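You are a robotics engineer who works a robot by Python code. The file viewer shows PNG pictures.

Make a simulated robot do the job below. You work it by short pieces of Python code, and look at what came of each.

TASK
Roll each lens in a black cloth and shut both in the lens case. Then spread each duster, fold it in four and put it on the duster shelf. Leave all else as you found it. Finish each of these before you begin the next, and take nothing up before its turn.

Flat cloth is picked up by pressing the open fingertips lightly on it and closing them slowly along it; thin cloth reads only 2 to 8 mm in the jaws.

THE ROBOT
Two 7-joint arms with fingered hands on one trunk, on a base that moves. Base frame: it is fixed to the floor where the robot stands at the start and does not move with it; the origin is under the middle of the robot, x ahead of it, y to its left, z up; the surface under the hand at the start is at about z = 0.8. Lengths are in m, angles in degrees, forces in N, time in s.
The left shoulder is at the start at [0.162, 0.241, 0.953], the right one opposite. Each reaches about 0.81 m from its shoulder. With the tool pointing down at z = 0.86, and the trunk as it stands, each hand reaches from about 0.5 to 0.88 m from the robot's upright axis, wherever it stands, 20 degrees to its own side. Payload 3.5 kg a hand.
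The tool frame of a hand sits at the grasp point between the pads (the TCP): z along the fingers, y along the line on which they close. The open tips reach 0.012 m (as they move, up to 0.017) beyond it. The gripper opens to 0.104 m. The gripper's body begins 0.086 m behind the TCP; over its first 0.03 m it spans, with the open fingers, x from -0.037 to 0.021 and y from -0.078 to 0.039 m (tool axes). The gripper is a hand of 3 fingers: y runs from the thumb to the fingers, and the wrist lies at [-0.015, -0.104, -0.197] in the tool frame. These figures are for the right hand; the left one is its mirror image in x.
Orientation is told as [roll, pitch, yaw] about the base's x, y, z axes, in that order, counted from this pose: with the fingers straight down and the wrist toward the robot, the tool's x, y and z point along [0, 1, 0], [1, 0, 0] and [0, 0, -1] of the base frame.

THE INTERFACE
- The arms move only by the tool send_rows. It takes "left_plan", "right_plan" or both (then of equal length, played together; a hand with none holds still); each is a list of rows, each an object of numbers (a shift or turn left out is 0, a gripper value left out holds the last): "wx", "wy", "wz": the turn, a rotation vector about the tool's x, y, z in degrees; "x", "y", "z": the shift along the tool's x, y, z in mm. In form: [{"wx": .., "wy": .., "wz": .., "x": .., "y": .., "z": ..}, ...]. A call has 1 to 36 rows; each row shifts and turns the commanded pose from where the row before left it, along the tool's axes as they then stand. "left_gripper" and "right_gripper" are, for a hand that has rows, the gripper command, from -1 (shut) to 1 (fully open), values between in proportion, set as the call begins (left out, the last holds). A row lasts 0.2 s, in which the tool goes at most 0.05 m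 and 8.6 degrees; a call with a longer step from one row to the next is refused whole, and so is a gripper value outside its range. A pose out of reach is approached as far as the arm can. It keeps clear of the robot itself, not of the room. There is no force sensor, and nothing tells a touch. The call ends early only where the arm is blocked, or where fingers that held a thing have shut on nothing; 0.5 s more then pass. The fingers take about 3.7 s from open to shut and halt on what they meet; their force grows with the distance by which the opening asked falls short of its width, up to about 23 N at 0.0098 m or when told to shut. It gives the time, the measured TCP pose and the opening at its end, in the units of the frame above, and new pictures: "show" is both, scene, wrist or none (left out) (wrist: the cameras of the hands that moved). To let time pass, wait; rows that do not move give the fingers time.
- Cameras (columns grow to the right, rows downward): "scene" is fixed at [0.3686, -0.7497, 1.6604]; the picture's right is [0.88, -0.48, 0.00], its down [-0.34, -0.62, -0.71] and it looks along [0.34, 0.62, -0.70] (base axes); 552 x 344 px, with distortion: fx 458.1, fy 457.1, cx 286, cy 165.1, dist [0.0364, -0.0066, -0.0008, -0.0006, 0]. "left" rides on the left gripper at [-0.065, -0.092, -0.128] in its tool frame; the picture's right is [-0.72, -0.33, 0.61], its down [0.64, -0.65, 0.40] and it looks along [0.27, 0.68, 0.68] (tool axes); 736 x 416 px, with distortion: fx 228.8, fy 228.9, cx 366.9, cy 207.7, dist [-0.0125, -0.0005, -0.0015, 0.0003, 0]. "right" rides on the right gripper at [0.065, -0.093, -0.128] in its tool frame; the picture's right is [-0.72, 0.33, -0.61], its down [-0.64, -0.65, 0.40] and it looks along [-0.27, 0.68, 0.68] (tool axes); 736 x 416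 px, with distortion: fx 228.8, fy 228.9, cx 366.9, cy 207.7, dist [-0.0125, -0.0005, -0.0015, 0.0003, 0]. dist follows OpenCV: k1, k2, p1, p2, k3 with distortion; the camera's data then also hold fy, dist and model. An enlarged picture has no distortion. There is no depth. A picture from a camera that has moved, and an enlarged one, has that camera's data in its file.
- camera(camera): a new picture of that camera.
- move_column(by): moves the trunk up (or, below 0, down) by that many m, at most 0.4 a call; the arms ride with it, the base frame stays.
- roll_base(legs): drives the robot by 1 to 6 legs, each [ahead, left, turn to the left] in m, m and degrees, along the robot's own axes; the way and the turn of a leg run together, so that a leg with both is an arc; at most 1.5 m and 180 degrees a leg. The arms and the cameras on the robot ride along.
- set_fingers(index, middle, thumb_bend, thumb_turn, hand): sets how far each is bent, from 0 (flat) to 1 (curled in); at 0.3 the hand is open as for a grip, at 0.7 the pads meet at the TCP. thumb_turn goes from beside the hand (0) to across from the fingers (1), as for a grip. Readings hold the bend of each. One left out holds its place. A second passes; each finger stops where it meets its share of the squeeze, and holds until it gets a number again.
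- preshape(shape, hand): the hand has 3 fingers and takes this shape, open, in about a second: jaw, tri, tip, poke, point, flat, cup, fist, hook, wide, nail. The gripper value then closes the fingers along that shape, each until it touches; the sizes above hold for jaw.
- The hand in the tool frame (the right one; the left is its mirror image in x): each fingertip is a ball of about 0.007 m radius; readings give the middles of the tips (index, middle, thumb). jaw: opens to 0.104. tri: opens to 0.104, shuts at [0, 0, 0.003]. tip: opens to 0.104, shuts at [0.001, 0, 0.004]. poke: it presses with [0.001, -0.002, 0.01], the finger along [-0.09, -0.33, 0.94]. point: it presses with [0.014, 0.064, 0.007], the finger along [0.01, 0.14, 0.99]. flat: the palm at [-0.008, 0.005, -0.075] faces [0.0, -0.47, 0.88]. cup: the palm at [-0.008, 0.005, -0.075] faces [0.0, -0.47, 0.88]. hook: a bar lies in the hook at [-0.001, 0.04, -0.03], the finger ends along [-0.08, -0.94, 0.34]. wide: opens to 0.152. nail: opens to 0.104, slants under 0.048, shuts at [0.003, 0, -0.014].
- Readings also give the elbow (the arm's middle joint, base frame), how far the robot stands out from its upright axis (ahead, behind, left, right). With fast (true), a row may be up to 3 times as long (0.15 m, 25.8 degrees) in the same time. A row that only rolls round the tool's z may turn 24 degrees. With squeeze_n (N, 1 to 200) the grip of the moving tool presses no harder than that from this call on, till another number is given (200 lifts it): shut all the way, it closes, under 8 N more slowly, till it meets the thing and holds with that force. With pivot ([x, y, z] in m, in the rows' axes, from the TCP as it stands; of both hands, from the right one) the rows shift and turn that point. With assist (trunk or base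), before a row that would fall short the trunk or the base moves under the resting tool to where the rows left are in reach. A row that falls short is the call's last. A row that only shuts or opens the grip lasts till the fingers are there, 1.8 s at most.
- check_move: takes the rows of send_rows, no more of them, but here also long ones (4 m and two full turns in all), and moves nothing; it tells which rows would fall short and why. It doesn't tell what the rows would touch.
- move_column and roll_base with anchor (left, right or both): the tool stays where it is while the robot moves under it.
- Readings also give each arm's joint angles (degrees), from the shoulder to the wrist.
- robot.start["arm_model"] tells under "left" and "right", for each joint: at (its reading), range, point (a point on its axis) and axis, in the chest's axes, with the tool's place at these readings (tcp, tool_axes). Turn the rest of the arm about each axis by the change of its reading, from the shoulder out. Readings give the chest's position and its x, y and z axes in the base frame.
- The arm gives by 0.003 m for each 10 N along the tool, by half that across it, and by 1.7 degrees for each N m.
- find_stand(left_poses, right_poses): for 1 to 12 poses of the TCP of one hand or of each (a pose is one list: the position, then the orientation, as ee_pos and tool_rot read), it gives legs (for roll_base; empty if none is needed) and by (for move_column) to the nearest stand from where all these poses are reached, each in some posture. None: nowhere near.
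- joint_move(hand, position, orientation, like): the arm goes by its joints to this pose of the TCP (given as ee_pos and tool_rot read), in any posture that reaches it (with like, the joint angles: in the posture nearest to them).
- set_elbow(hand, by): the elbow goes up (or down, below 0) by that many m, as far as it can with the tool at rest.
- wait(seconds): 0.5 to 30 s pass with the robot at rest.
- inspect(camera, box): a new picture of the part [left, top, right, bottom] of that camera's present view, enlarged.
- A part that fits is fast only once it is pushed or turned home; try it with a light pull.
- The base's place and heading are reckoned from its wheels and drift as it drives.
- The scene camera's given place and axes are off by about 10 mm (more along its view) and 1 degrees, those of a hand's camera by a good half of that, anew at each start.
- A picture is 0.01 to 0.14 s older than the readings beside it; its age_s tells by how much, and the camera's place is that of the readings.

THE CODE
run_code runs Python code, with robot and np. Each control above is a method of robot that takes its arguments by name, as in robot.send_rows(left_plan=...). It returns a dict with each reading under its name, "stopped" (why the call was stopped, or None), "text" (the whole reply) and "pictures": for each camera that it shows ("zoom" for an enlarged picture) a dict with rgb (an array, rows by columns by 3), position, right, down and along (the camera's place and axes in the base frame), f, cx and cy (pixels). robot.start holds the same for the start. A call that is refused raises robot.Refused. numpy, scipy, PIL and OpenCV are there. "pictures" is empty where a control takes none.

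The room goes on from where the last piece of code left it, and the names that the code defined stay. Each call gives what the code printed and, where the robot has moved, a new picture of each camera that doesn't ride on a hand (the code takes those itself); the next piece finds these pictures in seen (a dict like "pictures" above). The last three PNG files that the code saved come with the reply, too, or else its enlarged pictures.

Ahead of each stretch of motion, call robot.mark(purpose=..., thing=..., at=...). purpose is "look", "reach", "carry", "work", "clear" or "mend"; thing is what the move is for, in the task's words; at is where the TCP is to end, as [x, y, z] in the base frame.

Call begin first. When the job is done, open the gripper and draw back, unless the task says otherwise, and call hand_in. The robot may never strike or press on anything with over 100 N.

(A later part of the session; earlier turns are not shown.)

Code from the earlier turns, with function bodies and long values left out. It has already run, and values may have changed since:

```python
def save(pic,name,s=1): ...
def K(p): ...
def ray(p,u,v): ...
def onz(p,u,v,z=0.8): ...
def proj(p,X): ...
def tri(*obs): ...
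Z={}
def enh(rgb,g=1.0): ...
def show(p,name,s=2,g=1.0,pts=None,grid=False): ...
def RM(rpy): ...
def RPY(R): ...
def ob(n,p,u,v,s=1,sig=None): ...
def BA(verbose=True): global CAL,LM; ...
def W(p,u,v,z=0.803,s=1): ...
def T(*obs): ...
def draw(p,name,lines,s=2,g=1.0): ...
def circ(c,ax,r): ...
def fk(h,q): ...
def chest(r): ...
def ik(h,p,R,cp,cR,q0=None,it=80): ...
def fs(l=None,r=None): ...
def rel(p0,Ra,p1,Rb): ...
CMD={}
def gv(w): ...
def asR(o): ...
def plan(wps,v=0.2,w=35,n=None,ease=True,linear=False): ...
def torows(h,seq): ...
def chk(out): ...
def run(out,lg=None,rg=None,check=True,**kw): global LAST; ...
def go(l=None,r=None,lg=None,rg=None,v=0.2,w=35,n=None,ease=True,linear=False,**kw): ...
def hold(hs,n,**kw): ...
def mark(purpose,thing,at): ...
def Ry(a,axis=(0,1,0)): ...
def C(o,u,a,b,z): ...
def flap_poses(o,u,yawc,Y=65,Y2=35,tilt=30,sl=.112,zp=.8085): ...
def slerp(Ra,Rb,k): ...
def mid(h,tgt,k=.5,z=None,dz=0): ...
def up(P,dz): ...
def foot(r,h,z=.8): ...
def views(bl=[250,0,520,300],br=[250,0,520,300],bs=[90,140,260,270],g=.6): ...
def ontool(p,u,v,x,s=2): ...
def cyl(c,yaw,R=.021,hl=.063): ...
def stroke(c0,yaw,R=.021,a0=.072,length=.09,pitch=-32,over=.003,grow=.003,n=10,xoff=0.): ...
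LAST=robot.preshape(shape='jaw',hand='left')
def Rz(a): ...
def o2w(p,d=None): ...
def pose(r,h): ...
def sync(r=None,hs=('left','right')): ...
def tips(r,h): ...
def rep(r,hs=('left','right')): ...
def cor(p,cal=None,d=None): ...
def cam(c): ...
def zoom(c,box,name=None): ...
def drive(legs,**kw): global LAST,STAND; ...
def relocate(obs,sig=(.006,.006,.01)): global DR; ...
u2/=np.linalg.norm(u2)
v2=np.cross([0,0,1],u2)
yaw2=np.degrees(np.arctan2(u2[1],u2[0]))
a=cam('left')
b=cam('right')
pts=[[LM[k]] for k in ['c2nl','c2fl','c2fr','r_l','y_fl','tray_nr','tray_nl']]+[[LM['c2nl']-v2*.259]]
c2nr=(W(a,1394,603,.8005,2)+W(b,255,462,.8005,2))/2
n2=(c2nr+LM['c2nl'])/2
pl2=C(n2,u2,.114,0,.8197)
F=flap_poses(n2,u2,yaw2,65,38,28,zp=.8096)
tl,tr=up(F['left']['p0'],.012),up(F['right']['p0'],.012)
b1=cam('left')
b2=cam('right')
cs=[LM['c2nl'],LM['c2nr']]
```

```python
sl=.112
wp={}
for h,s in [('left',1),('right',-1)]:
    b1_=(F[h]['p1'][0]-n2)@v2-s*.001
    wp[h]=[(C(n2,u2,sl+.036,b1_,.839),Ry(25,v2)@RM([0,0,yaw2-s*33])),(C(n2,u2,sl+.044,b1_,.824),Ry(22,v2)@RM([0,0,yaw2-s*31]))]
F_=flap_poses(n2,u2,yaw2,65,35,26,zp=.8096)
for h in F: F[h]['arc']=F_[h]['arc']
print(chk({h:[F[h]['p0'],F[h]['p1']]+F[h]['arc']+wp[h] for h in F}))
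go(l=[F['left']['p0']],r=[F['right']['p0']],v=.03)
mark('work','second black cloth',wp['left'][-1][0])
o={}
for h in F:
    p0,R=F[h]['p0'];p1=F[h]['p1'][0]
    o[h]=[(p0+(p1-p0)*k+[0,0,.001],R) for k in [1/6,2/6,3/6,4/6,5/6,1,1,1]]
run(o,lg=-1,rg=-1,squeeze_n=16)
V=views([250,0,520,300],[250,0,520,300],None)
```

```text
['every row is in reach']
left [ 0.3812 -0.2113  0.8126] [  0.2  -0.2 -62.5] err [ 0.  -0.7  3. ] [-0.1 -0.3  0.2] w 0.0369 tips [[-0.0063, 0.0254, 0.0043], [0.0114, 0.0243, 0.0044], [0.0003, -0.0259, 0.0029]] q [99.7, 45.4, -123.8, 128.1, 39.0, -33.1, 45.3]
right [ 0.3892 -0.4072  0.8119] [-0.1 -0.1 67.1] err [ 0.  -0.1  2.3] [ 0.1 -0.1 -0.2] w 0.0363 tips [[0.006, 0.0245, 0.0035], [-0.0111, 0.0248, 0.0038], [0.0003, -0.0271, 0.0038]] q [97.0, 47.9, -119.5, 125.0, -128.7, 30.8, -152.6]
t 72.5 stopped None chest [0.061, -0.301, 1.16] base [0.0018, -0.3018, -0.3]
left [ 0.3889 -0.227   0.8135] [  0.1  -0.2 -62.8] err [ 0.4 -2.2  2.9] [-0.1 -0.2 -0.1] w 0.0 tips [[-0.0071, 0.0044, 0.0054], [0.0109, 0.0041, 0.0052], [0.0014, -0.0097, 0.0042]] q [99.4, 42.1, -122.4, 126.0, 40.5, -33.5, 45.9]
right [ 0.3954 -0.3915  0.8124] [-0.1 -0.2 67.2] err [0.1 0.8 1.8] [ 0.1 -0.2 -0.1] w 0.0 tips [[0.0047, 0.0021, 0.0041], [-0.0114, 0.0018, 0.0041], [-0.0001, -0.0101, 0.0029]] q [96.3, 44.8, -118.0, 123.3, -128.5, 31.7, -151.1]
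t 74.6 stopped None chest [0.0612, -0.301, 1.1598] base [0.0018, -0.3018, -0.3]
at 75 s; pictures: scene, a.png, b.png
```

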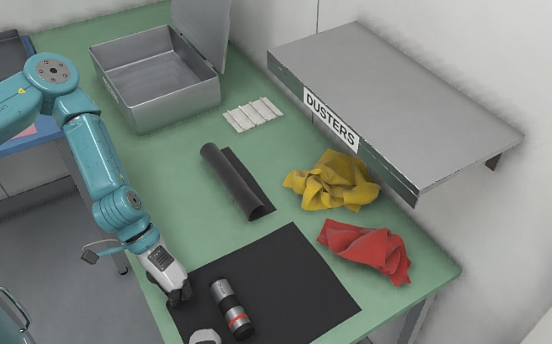

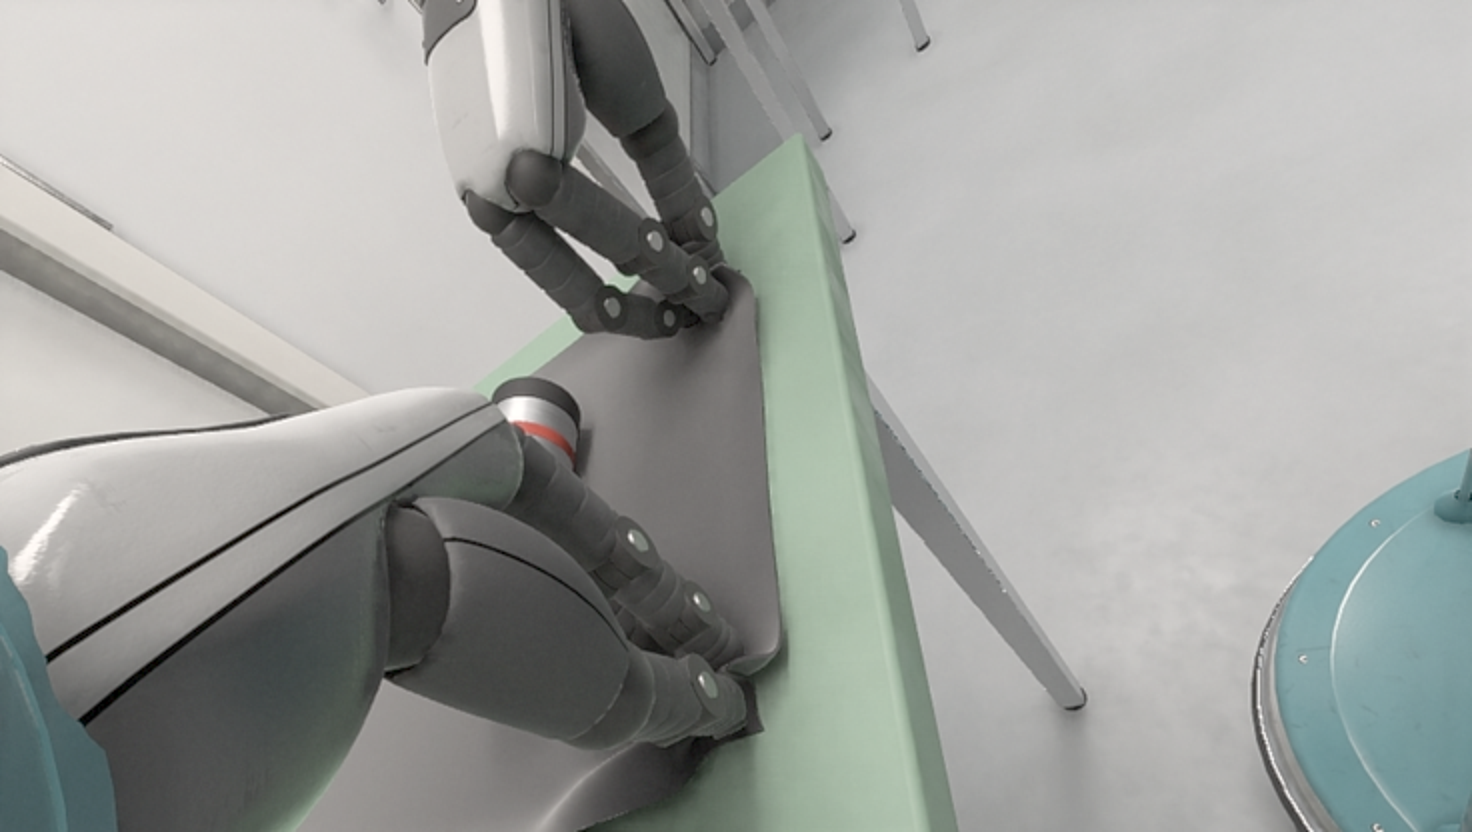

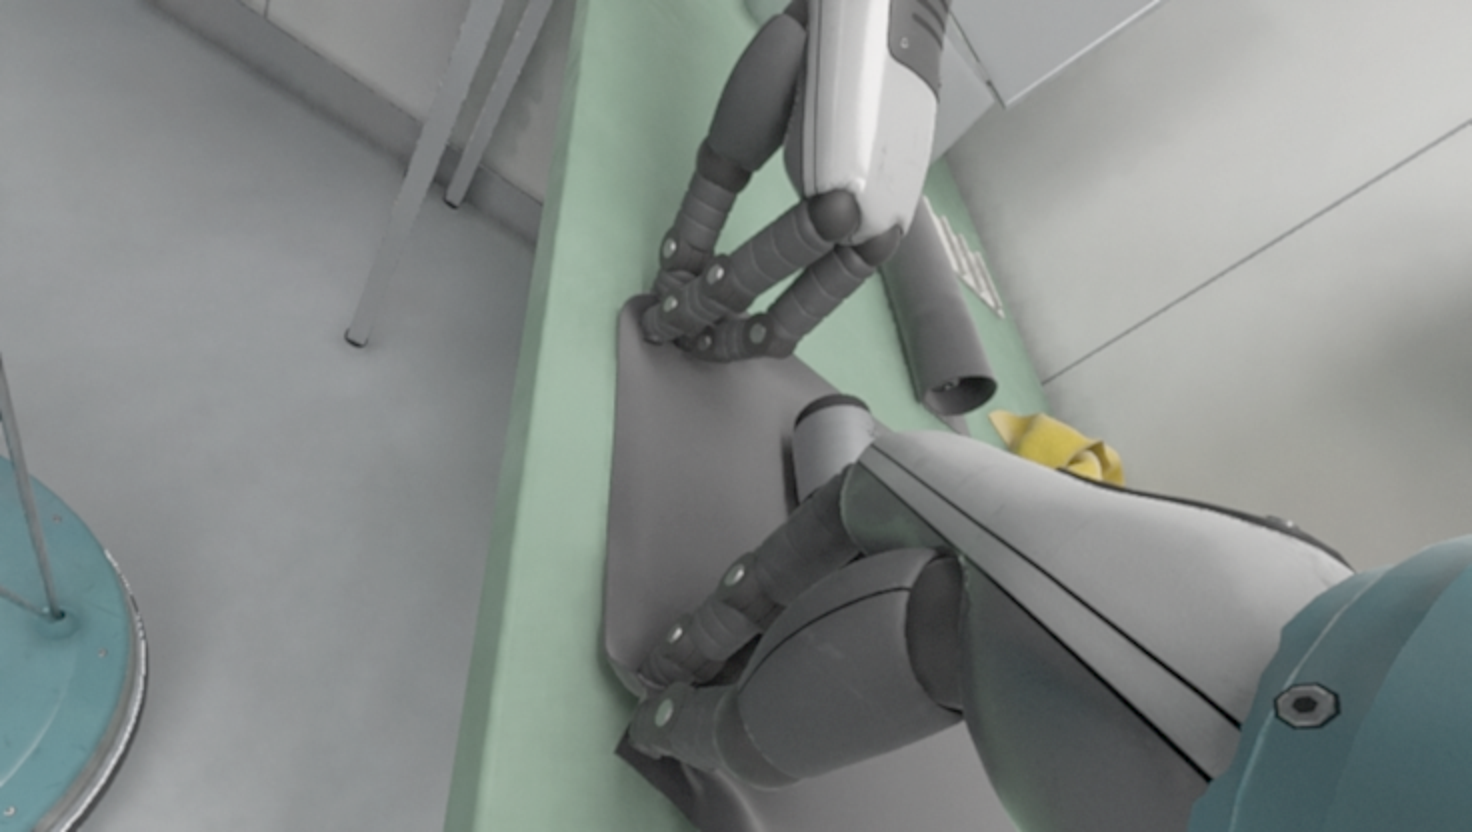

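```python
arcs={}
for h,s in [('left',1),('right',-1)]:
    arcs[h]=[(p-v2*s*.0007*min(i,1),R) for i,(p,R) in enumerate(F[h]['arc'])]
go(l=arcs['left'],r=arcs['right'],v=.08,w=25)
go(l=wp['left'],r=wp['right'],v=.035,w=25)
V=views([280,20,520,320],[220,20,470,320],[130,220,380,344])
```

```text
left [ 0.4976 -0.2206  0.8463] [-15.8  20.9 -35.6] err [ 0.4 -0.5  0.3] [-0.2 -0.   0.1] w 0.0 tips [[-0.006, 0.0029, 0.0045], [0.0108, 0.0023, 0.005], [0.0021, -0.0081, 0.0038]] q [107.0, 27.9, -120.1, 90.6, 103.9, -43.0, 27.3]
right [ 0.5042 -0.3884  0.846 ] [15.6 20.9 40.1] err [ 0.3 -0.1  0. ] [ 0.1 -0.1 -0.1] w 0.0 tips [[0.0059, 0.0023, 0.0037], [-0.0107, 0.0006, 0.005], [0.0002, -0.0087, 0.0033]] q [103.3, 27.5, -114.9, 86.7, -75.7, 47.5, -160.1]
t 78.4 stopped None chest [0.0613, -0.3008, 1.1603] base [0.0018, -0.3018, -0.3]
left [ 0.5188 -0.2213  0.8244] [-11.8  19.  -30.7] err [-0.4 -0.8  0.4] [ 0.1  0.3 -0. ] w 0.0 tips [[-0.006, 0.0029, 0.0045], [0.0108, 0.0023, 0.005], [0.0021, -0.0081, 0.0038]] q [106.6, 24.3, -124.1, 87.6, 98.6, -38.6, 34.0]
right [ 0.5261 -0.3863  0.8239] [12.  18.9 35.2] err [ 0.3 -0.2 -0.1] [ 0.1  0.3 -0.1] w 0.0 tips [[0.0059, 0.0023, 0.0037], [-0.0107, 0.0006, 0.005], [0.0002, -0.0087, 0.0033]] q [102.0, 24.7, -117.3, 83.5, -81.4, 43.3, -154.3]
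t 80.2 stopped None chest [0.0613, -0.3009, 1.1606] base [0.0018, -0.3018, -0.3]
at 80 s; pictures: scene, a.png, b.png, c.png
```

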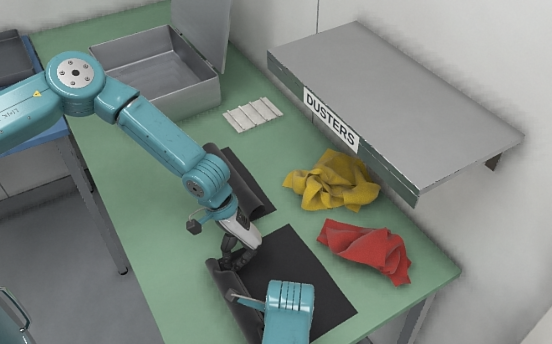

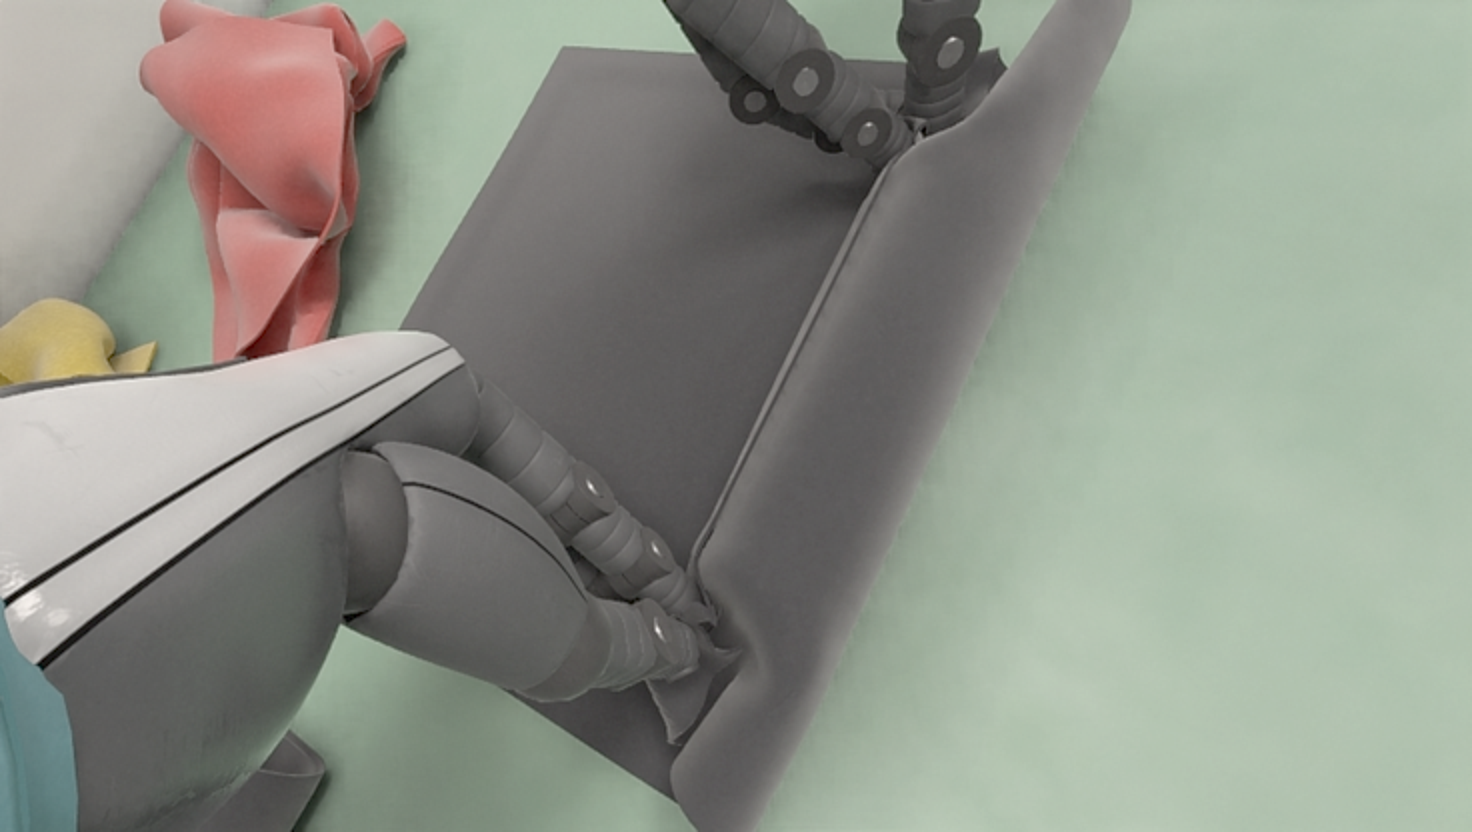

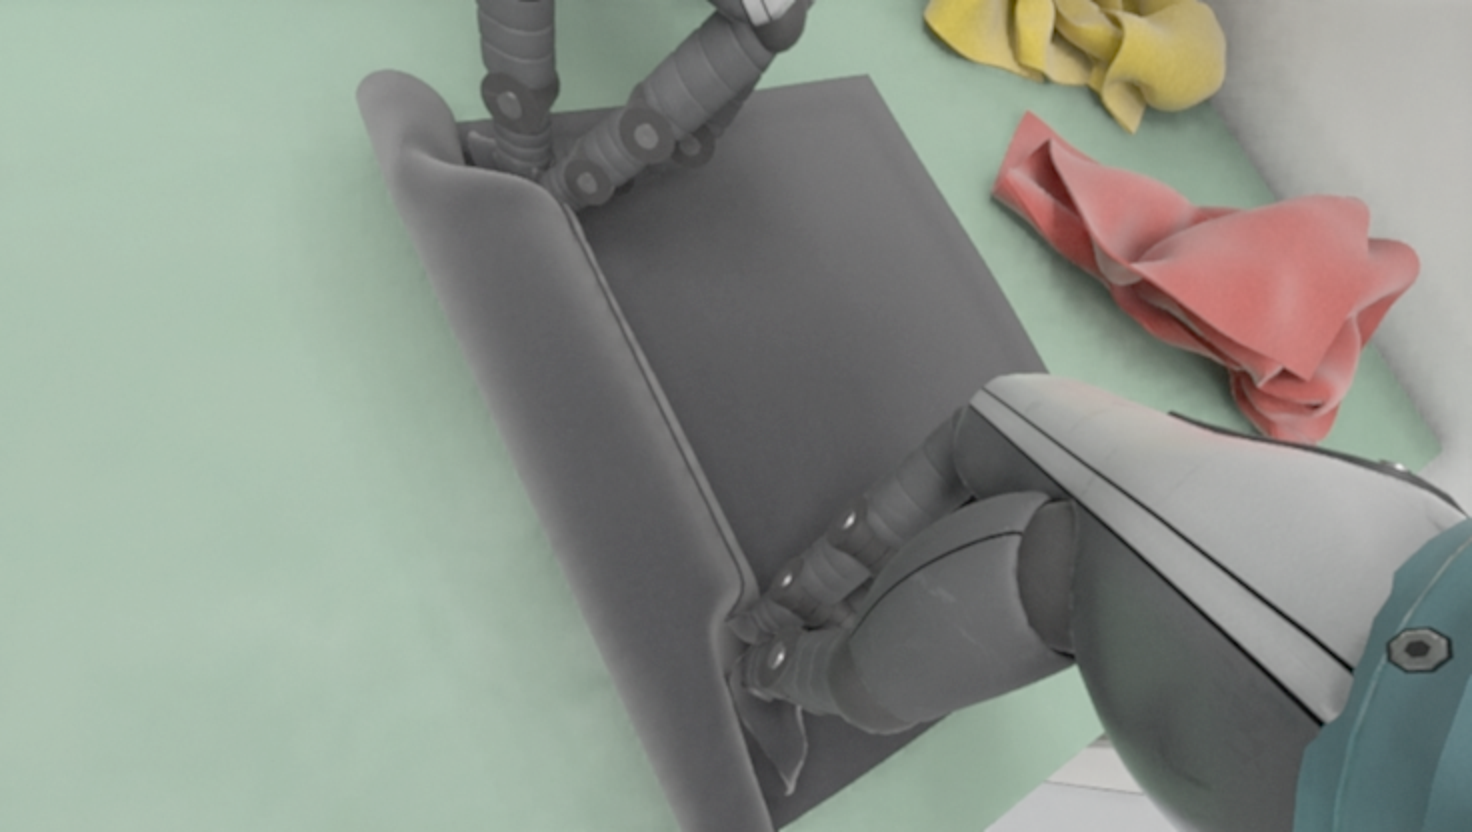

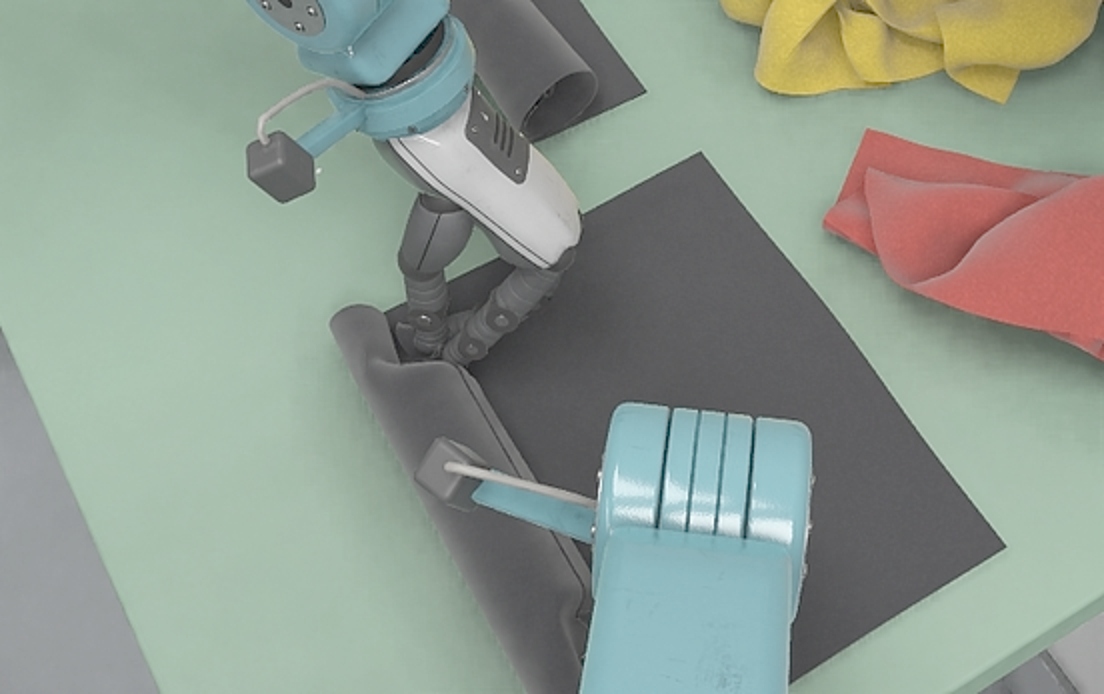

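```python
mark('clear','second black cloth',[.44,-.303,.88])
o={}
for h in F:
    p,R=CMD[h];d=R[:,1].copy();d[2]=0;d/=np.linalg.norm(d)
    o[h]=[(p+d*.0015*k+[0,0,.0008*k],R) for k in range(1,6)]
run(o,lg=gv(.022),rg=gv(.022))
pl_,Rl=CMD['left'];pr_,Rr_=CMD['right']
lf=([.44,-.303,.88],RM([0,-22,yaw2]));rf=([.52,-.51,.92],RM([0,5,42]))
l=[(pl_+[.010,.002,.010],Rl),(pl_+[.016,.004,.045],Rl),lf]
r=[(pr_+[.010,-.002,.010],Rr_),(pr_+[.016,-.010,.045],Rr_),rf]
go(l=l,r=r,v=.12,w=36)
mark('reach','second lens in black cloth',[.43,-.305,.775])
LAST=robot.set_fingers(index=0,middle=0,thumb_bend=0,thumb_turn=0,hand='left');print(LAST['left_bend'],LAST['left_fingertips'])
V=views([200,100,520,330],[200,0,440,260],[130,220,380,344])
rc=np.array([.502,-.304,.820])
draw(V['left'],'a.png',cyl(rc,2.5),2,.6);draw(V['right'],'b.png',cyl(rc,2.5),2,.6);draw(V['scene'],'c.png',cyl(rc,2.5),2,.6)
```

```text
left [ 0.5256 -0.2249  0.8281] [-11.8  19.  -30.7] err [-0.  -0.5  0.1] [ 0.1  0.3 -0. ] w 0.0217 tips [[-0.0061, 0.0183, 0.004], [0.0105, 0.0198, 0.0034], [-0.0002, -0.0183, 0.003]] q [106.2, 23.5, -123.0, 85.5, 99.8, -39.8, 32.6]
right [ 0.5325 -0.3819  0.8278] [11.9 18.9 35.1] err [ 0.5 -0.2 -0.2] [ 0.   0.2 -0.2] w 0.0217 tips [[0.0063, 0.0188, 0.0041], [-0.0112, 0.0176, 0.0043], [0.0, -0.0185, 0.0025]] q [101.9, 23.6, -116.5, 81.5, -80.3, 44.3, -155.5]
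t 81.4 stopped None chest [0.0613, -0.3009, 1.1606] base [0.0018, -0.3018, -0.3]
left [ 0.4396 -0.304   0.8806] [ -0.2 -22.1   2.5] err [-0.4 -1.   0.6] [-0.2 -0.1  0.1] w 0.0217 tips [[-0.0061, 0.0183, 0.004], [0.0105, 0.0198, 0.0034], [-0.0002, -0.0183, 0.003]] q [99.7, 3.6, -118.8, 123.6, 27.1, -104.7, 130.0]
right [ 0.5204 -0.5099  0.9199] [-0.2  5.1 41.7] err [ 0.4  0.1 -0.1] [-0.2 -0.1 -0.3] w 0.0217 tips [[0.0063, 0.0173, 0.0044], [-0.0112, 0.0176, 0.0043], [0.0, -0.0185, 0.0025]] q [116.6, 53.1, -118.1, 108.4, -93.0, 42.1, -165.1]
t 84.9 stopped None chest [0.0615, -0.3007, 1.1604] base [0.0018, -0.3018, -0.3]
[0.35, 0.33, 0.25, 0.86] [[-0.0082, 0.0531, 0.0046], [0.0105, 0.0556, 0.0056], [-0.0201, -0.0706, -0.0046]]
at 86 s; pictures: scene, a.png, b.png, c.png
```

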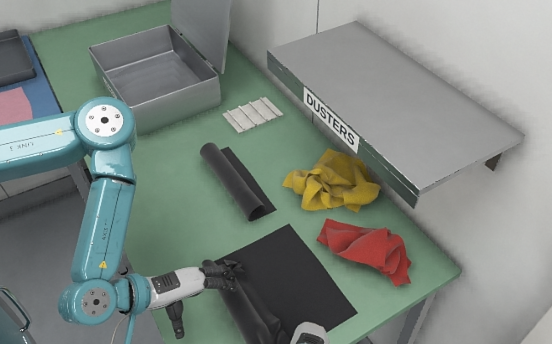

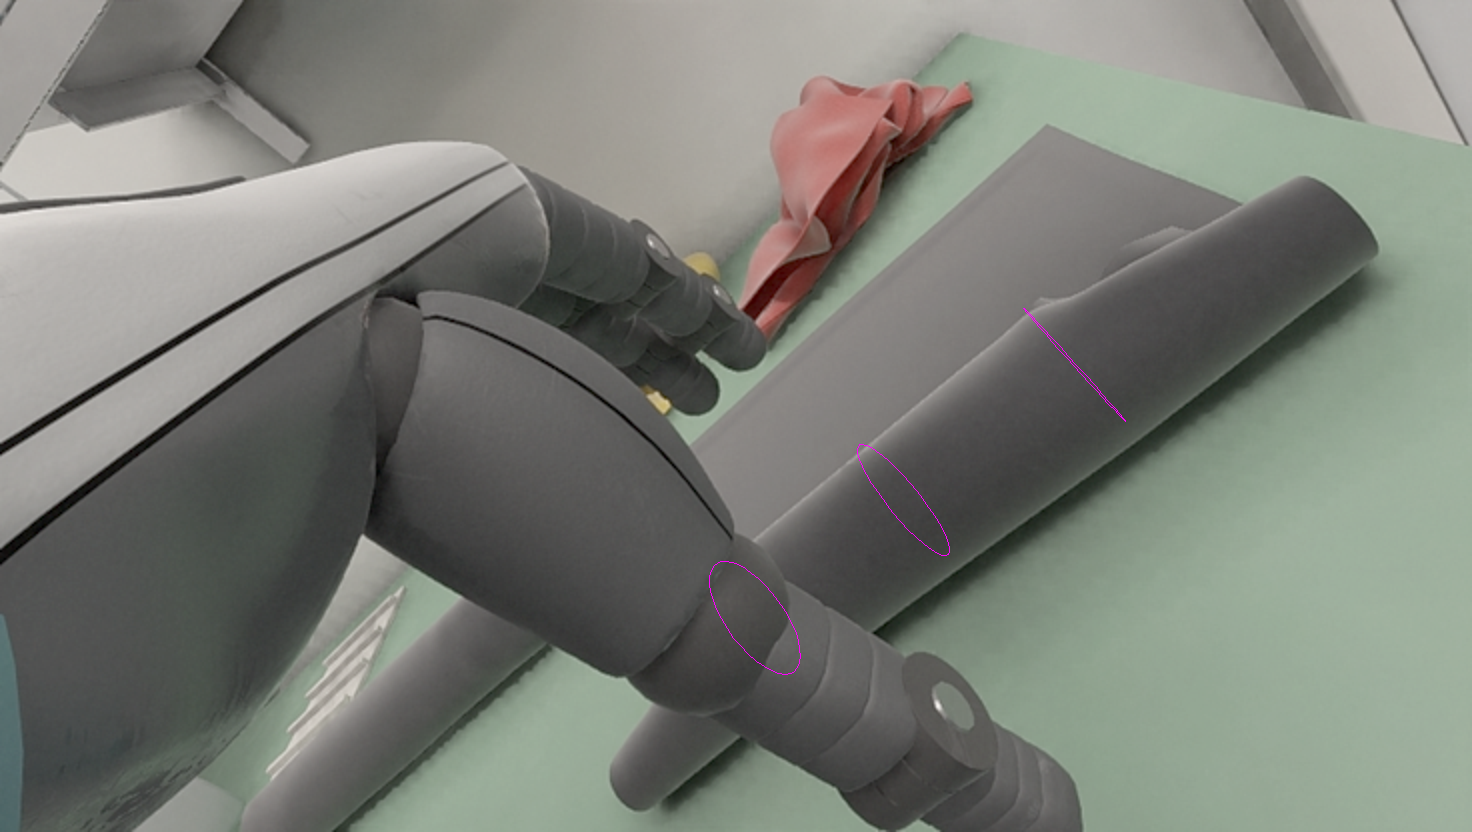

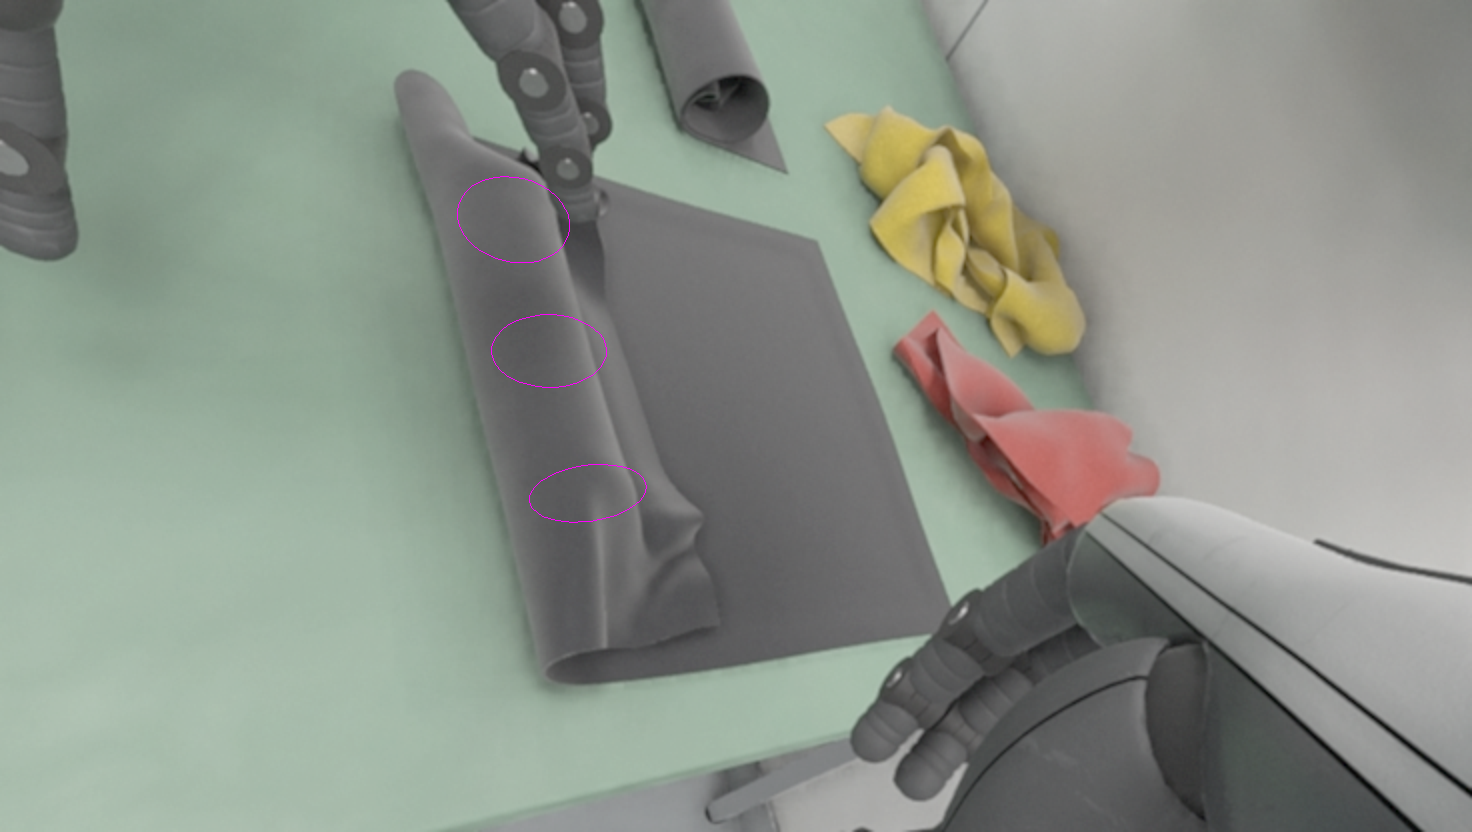

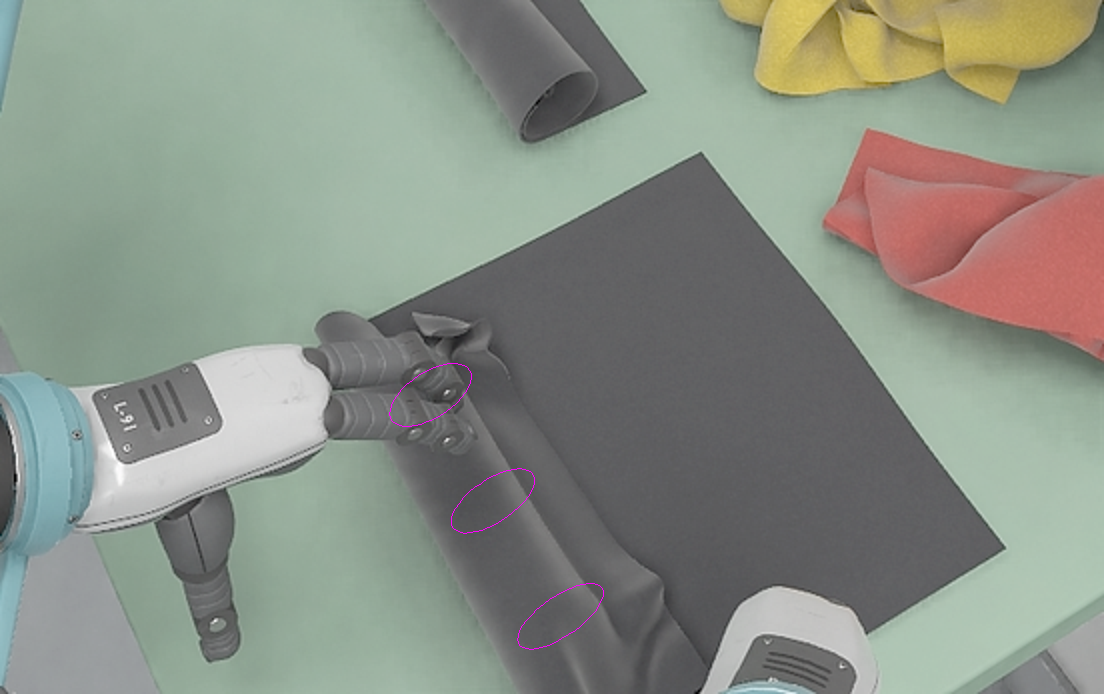

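```python
LAST=robot.wait(seconds=2.2);print(LAST['left_bend'],LAST['left_fingertips'])
print('top corner',T((V['left'],893,128,2),(Z['dust'],350,285,1)))
print('left tip',T((V['right'],936,328,2),(Z['dust'],225,200,1)))
print('mid',T((V['right'],975,417,2),(Z['dust'],246,257,1)))
print('far top',T((V['right'],1130,425,2),(Z['dust'],355,203,1)))
print('far corners',W(V['scene'],702,152,.8005,2),W(V['scene'],1005,548,.8005,2))
```

```text
[0.18, 0.01, 0.05, 0.59] [[-0.0093, 0.074, -0.0047], [0.011, 0.1046, -0.0193], [-0.0608, -0.0763, -0.0239]]
top corner (array([ 0.7981, -0.3739,  0.8219]), [0.0022, 0.0022])
left tip (array([ 0.749 , -0.2265,  0.8151]), [0.0003, 0.0003])
mid (array([ 0.7185, -0.3133,  0.8426]), [0.0022, 0.0022])
far top (array([ 0.8354, -0.3222,  0.8672]), [0.0012, 0.0012])
far corners [ 0.6857 -0.1664  0.8005] [ 0.6969 -0.4268  0.8005]
at 88 s; pictures: scene
```

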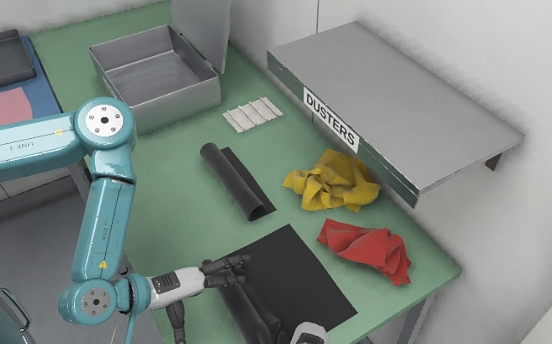

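```python
LAST=robot.set_fingers(index=0,middle=0,thumb_bend=0,thumb_turn=0,hand='left');print(LAST['text'])
show(zoom('scene',[130,220,380,344]),'c.png',2,.6)
```

```text
time_s: 89.6
left_ee_pos: [0.4391, -0.3017, 0.8803]
left_tool_rot: [0.0, -22.0, 2.0]
left_gripper_width: 0.1491
left_shape: fingers
left_bend: [0.18, 0.0, 0.04, 0.38]
left_fingertips: [[-0.0095, 0.0747, -0.0049], [0.012, 0.1062, -0.0206], [-0.0827, -0.0681, -0.0414]]
left_joint angles: [99.7, 3.6, -118.8, 123.6, 27.2, -104.6, 129.9]
left_elbow: [0.385, -0.068, 1.144]
right_ee_pos: [0.5185, -0.508, 0.9198]
right_tool_rot: [-0.2, 5.1, 41.4]
right_gripper_width: 0.0217
right_shape: jaw
right_bend: [0.61, 0.61, 0.62, 1.0]
right_fingertips: [[0.0063, 0.0173, 0.0044], [-0.0112, 0.0176, 0.0043], [0.0, -0.0185, 0.0025]]
right_joint angles: [116.6, 53.0, -118.1, 108.4, -92.9, 42.2, -165.1]
right_elbow: [0.275, -0.768, 1.203]
trunk travel left (down, up): [-0.254, 0.5]
robot x, y, heading: [0.0018, -0.3018, -0.3]
stands out: [0.58, 0.24, 0.31, 0.54]
chest position: [0.0614, -0.3009, 1.1604]
chest axes: [[0.986, -0.0056, -0.1668], [0.0057, 1.0, 0.0], [0.1668, -0.001, 0.986]]
at 90 s; pictures: scene, c.png
```

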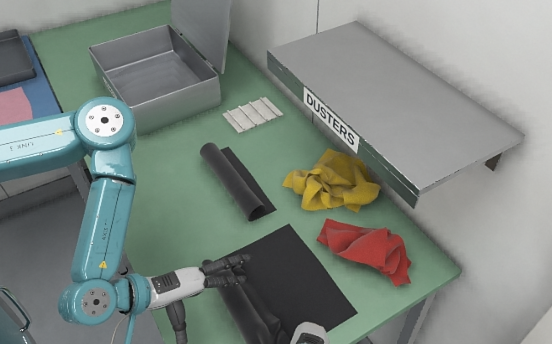

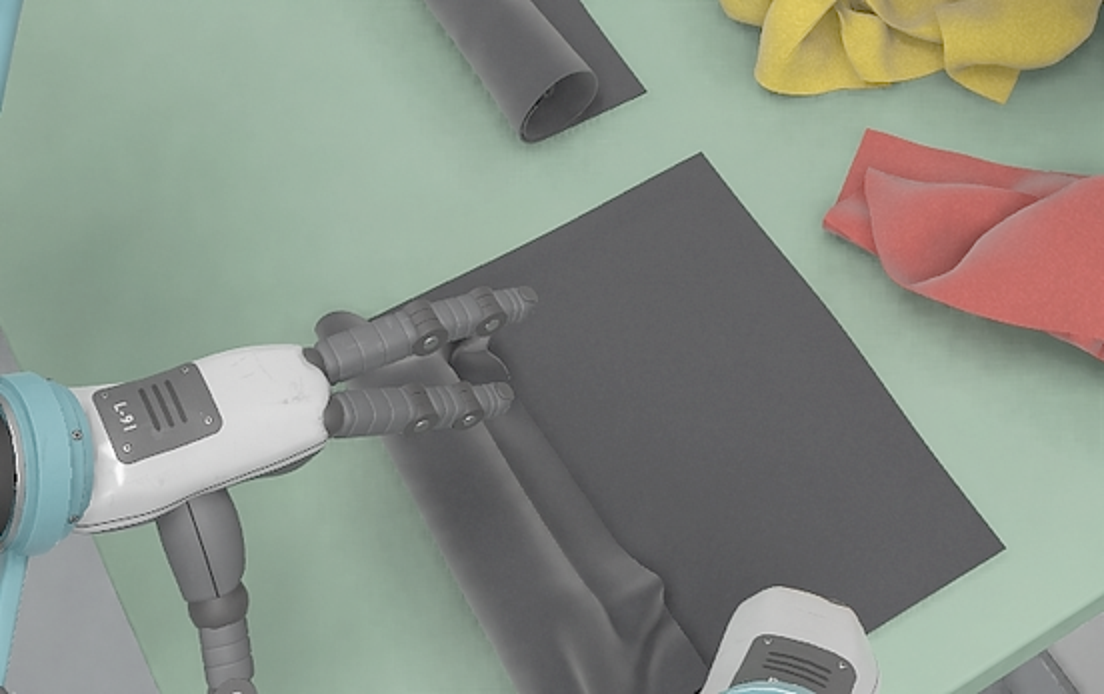

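```python
LAST=robot.preshape(shape='flat',hand='left');print(LAST['left_bend'],LAST['left_fingertips'])
LAST=robot.set_fingers(index=0,middle=0,thumb_bend=0,thumb_turn=0,hand='left');print(LAST['left_bend'],LAST['left_fingertips'])
```

```text
[0.04, 0.0, 0.34, 0.07] [[-0.0111, 0.0907, -0.0181], [0.012, 0.1062, -0.0206], [-0.0484, 0.0525, -0.0478]]
[0.0, 0.0, 0.33, 0.04] [[-0.0106, 0.0946, -0.0218], [0.012, 0.1062, -0.0206], [-0.0949, 0.0106, -0.0601]]
at 92 s; pictures: scene
```

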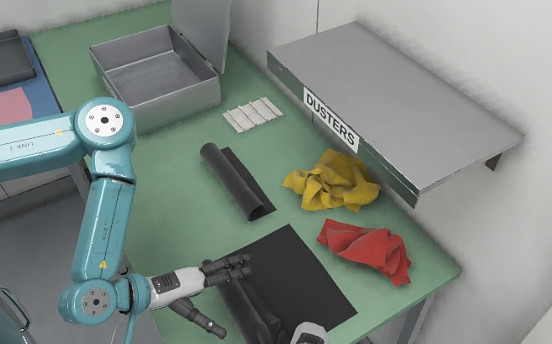

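```python
rc=np.array([.4985,-.3042,.820])
S1=stroke(rc,2.4,length=.092,over=.0028,xoff=.006)
print(chk({'left':[up(S1[0],.02)]+S1}))
go(l=[up(S1[0],.02),S1[0]],v=.1,w=25)
mark('work','second lens in black cloth',S1[-1][0])
go(l=S1[1:],v=.065)
V=views(None,[200,0,440,260],[130,220,380,344])
rc2=rc+u2*.089+[0,0,.002]
draw(V['right'],'b.png',cyl(rc2,2.5,.0225),2,.6)
```

```text
['every row is in reach']
left [ 0.4289 -0.3021  0.7742] [  0.  -32.    2.6] err [-0.4 -1.   0.3] [-0.   0.   0.2] w 0.1693 tips [[-0.0122, 0.0982, -0.0275], [0.012, 0.1062, -0.0206], [-0.1065, -0.0461, -0.0899]] q [73.7, 3.4, -125.7, 108.0, -4.8, -110.0, 125.3]
t 93.8 stopped None chest [0.0611, -0.3009, 1.1607] base [0.0018, -0.3018, -0.3]
left [ 0.6104 -0.2943  0.7737] [ -0.1 -31.9   2.6] err [-0.6 -0.8  1.3] [-0.1  0.1  0.2] w 0.1689 tips [[-0.0122, 0.0989, -0.0262], [0.012, 0.1062, -0.0206], [-0.1065, -0.0461, -0.0899]] q [75.0, 7.6, -111.2, 78.5, -5.3, -74.9, 113.7]
t 97.5 stopped None chest [0.0609, -0.3009, 1.1604] base [0.0018, -0.3018, -0.3]
at 98 s; pictures: scene, c.png, b.png
```

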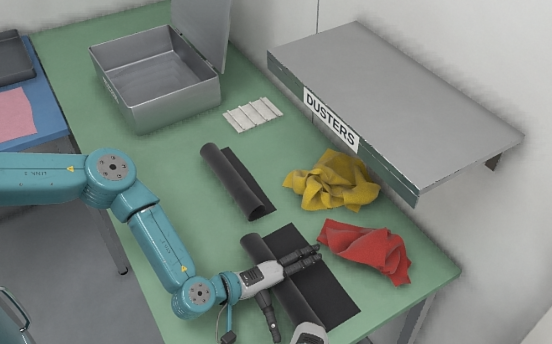

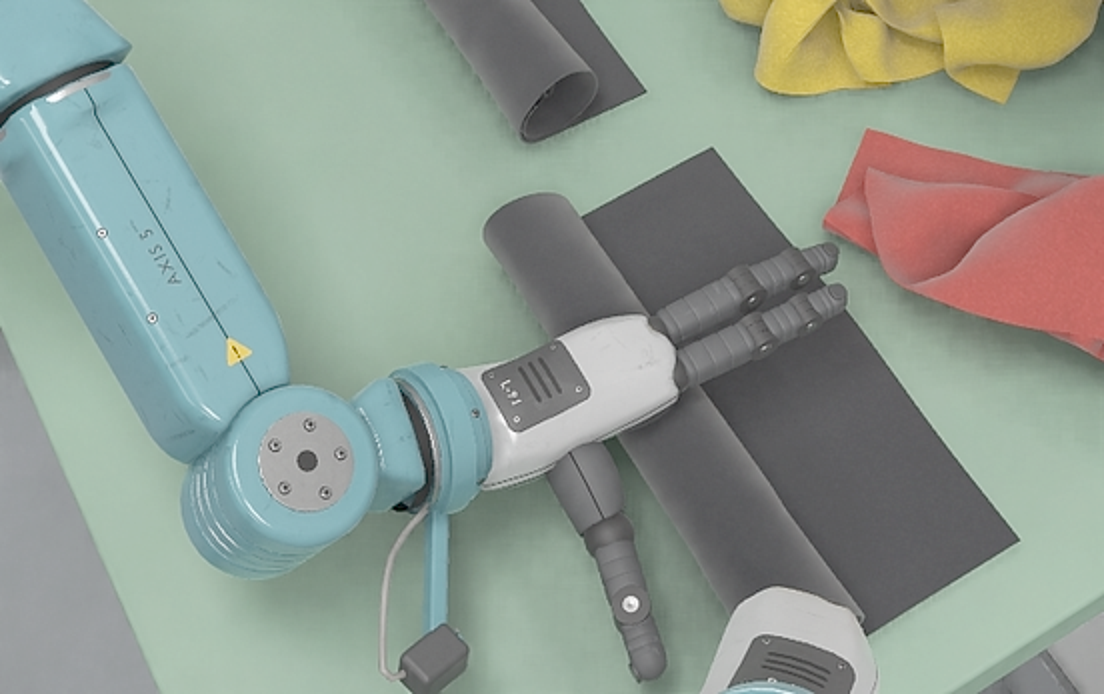

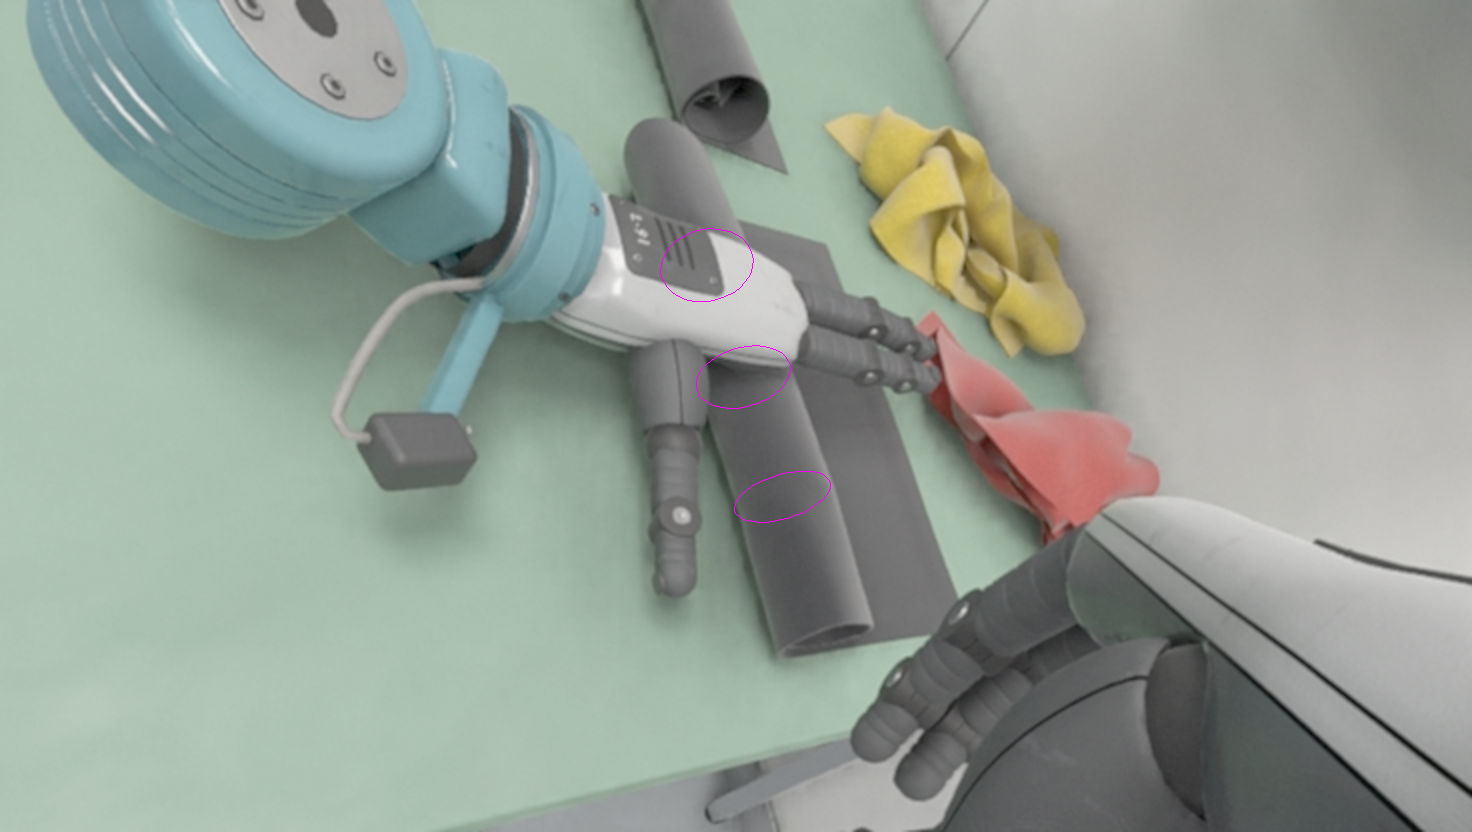

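```python
print('mid',T((V['right'],975,417,2),(V['scene'],947,272,2)),T((V['right'],952,420,2),(V['scene'],912,288,2)))
rc2=rc+u2*.092+[0,0,.002]
S2=stroke(rc2,2.4,R=.0225,grow=.001,length=.08,over=.003,xoff=.016)
mark('reach','second lens in black cloth',S2[0][0])
go(l=[up(CMD['left'],.018),mid('left',S2[0],.5,z=.797),up(S2[0],.014)],v=.14)
V=views(None,[200,0,440,260],None)
draw(V['right'],'b.png',cyl(rc2,2.5,.0225),2,.6)
```

```text
mid (array([ 0.7459, -0.3005,  0.8226]), [0.0025, 0.0025]) (array([ 0.7278, -0.3007,  0.8196]), [0.0002, 0.0002])
left [ 0.5199 -0.2878  0.7911] [ -0.1 -32.    2.6] err [-1.  -0.4 -0.1] [-0.1 -0.   0.2] w 0.1686 tips [[-0.0101, 0.0959, -0.0239], [0.012, 0.1062, -0.0206], [-0.1065, -0.0461, -0.0899]] q [73.6, 12.5, -113.2, 100.9, -8.6, -93.5, 113.8]
t 99.2 stopped None chest [0.0613, -0.301, 1.1607] base [0.0018, -0.3018, -0.3]
at 99 s; pictures: scene, b.png
```

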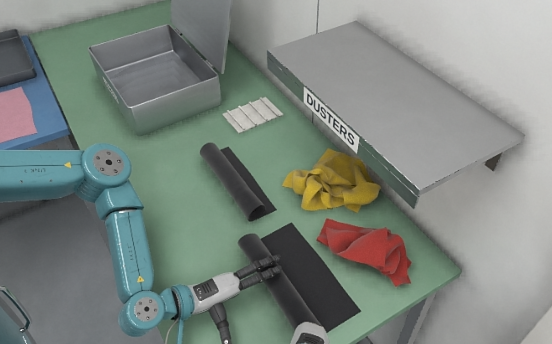

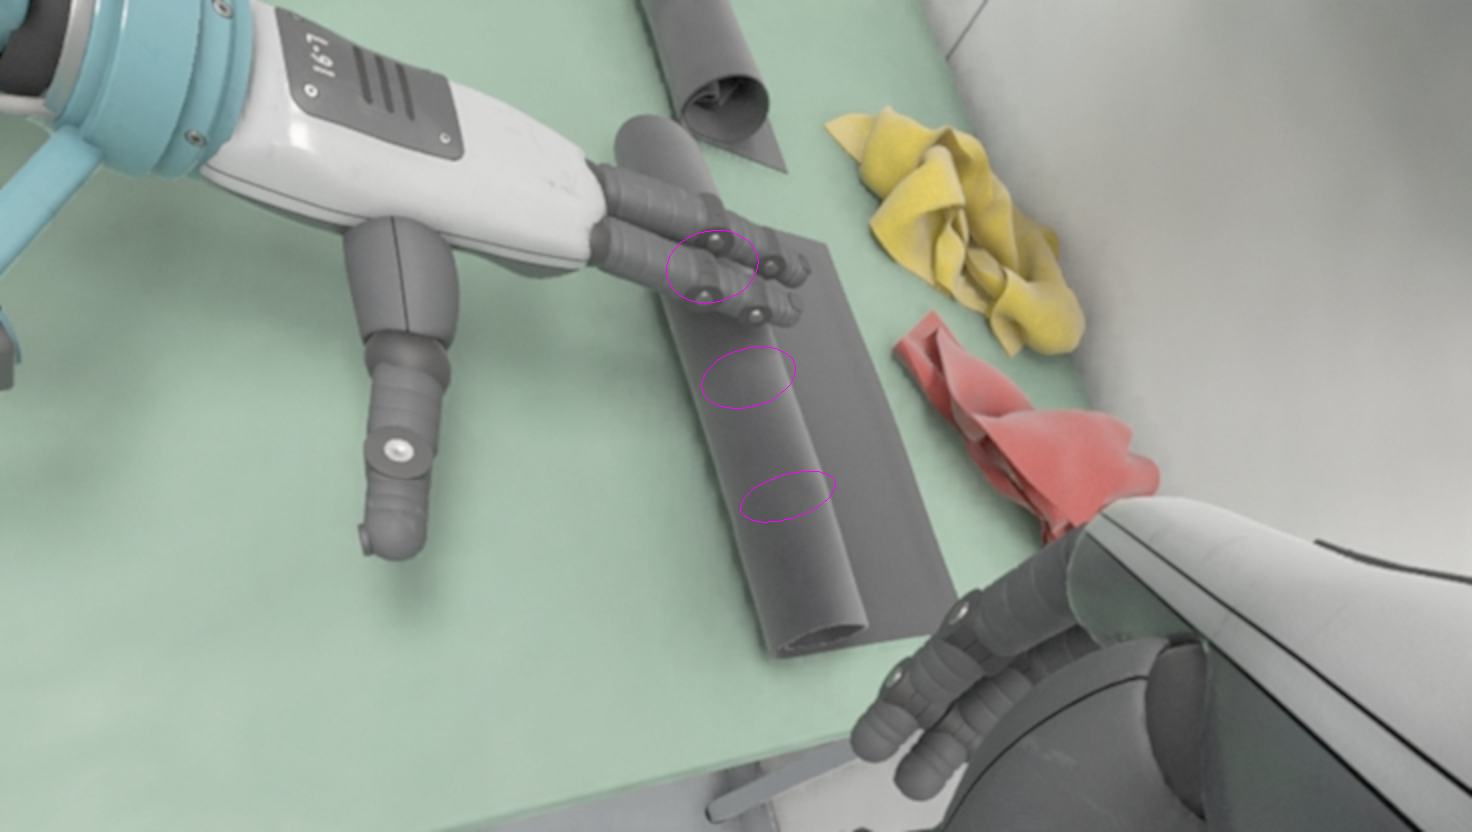

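```python
rc2=rc+u2*.087+[0,0,.002]
S2=stroke(rc2,2.4,R=.0225,grow=.001,length=.09,over=.003,xoff=.016,a0=.074)
mark('work','second lens in black cloth',S2[-1][0])
go(l=S2,v=.07)
V=views(None,[200,0,440,260],[200,180,420,344])
draw(V['right'],'b.png',cyl(rc2+u2*.09,2.5,.0235),2,.6)
```

```text
left [ 0.6911 -0.2817  0.7741] [ -0.4 -31.6   2.6] err [-0.6 -1.5  1.6] [-0.4  0.4  0. ] w 0.1689 tips [[-0.0124, 0.0996, -0.0283], [0.012, 0.1062, -0.0206], [-0.1065, -0.0461, -0.0899]] q [75.6, 2.5, -108.6, 55.9, -3.0, -56.4, 111.6]
t 102.9 stopped None chest [0.0608, -0.301, 1.1607] base [0.0018, -0.3018, -0.3]
at 103 s; pictures: scene, c.png, b.png
```

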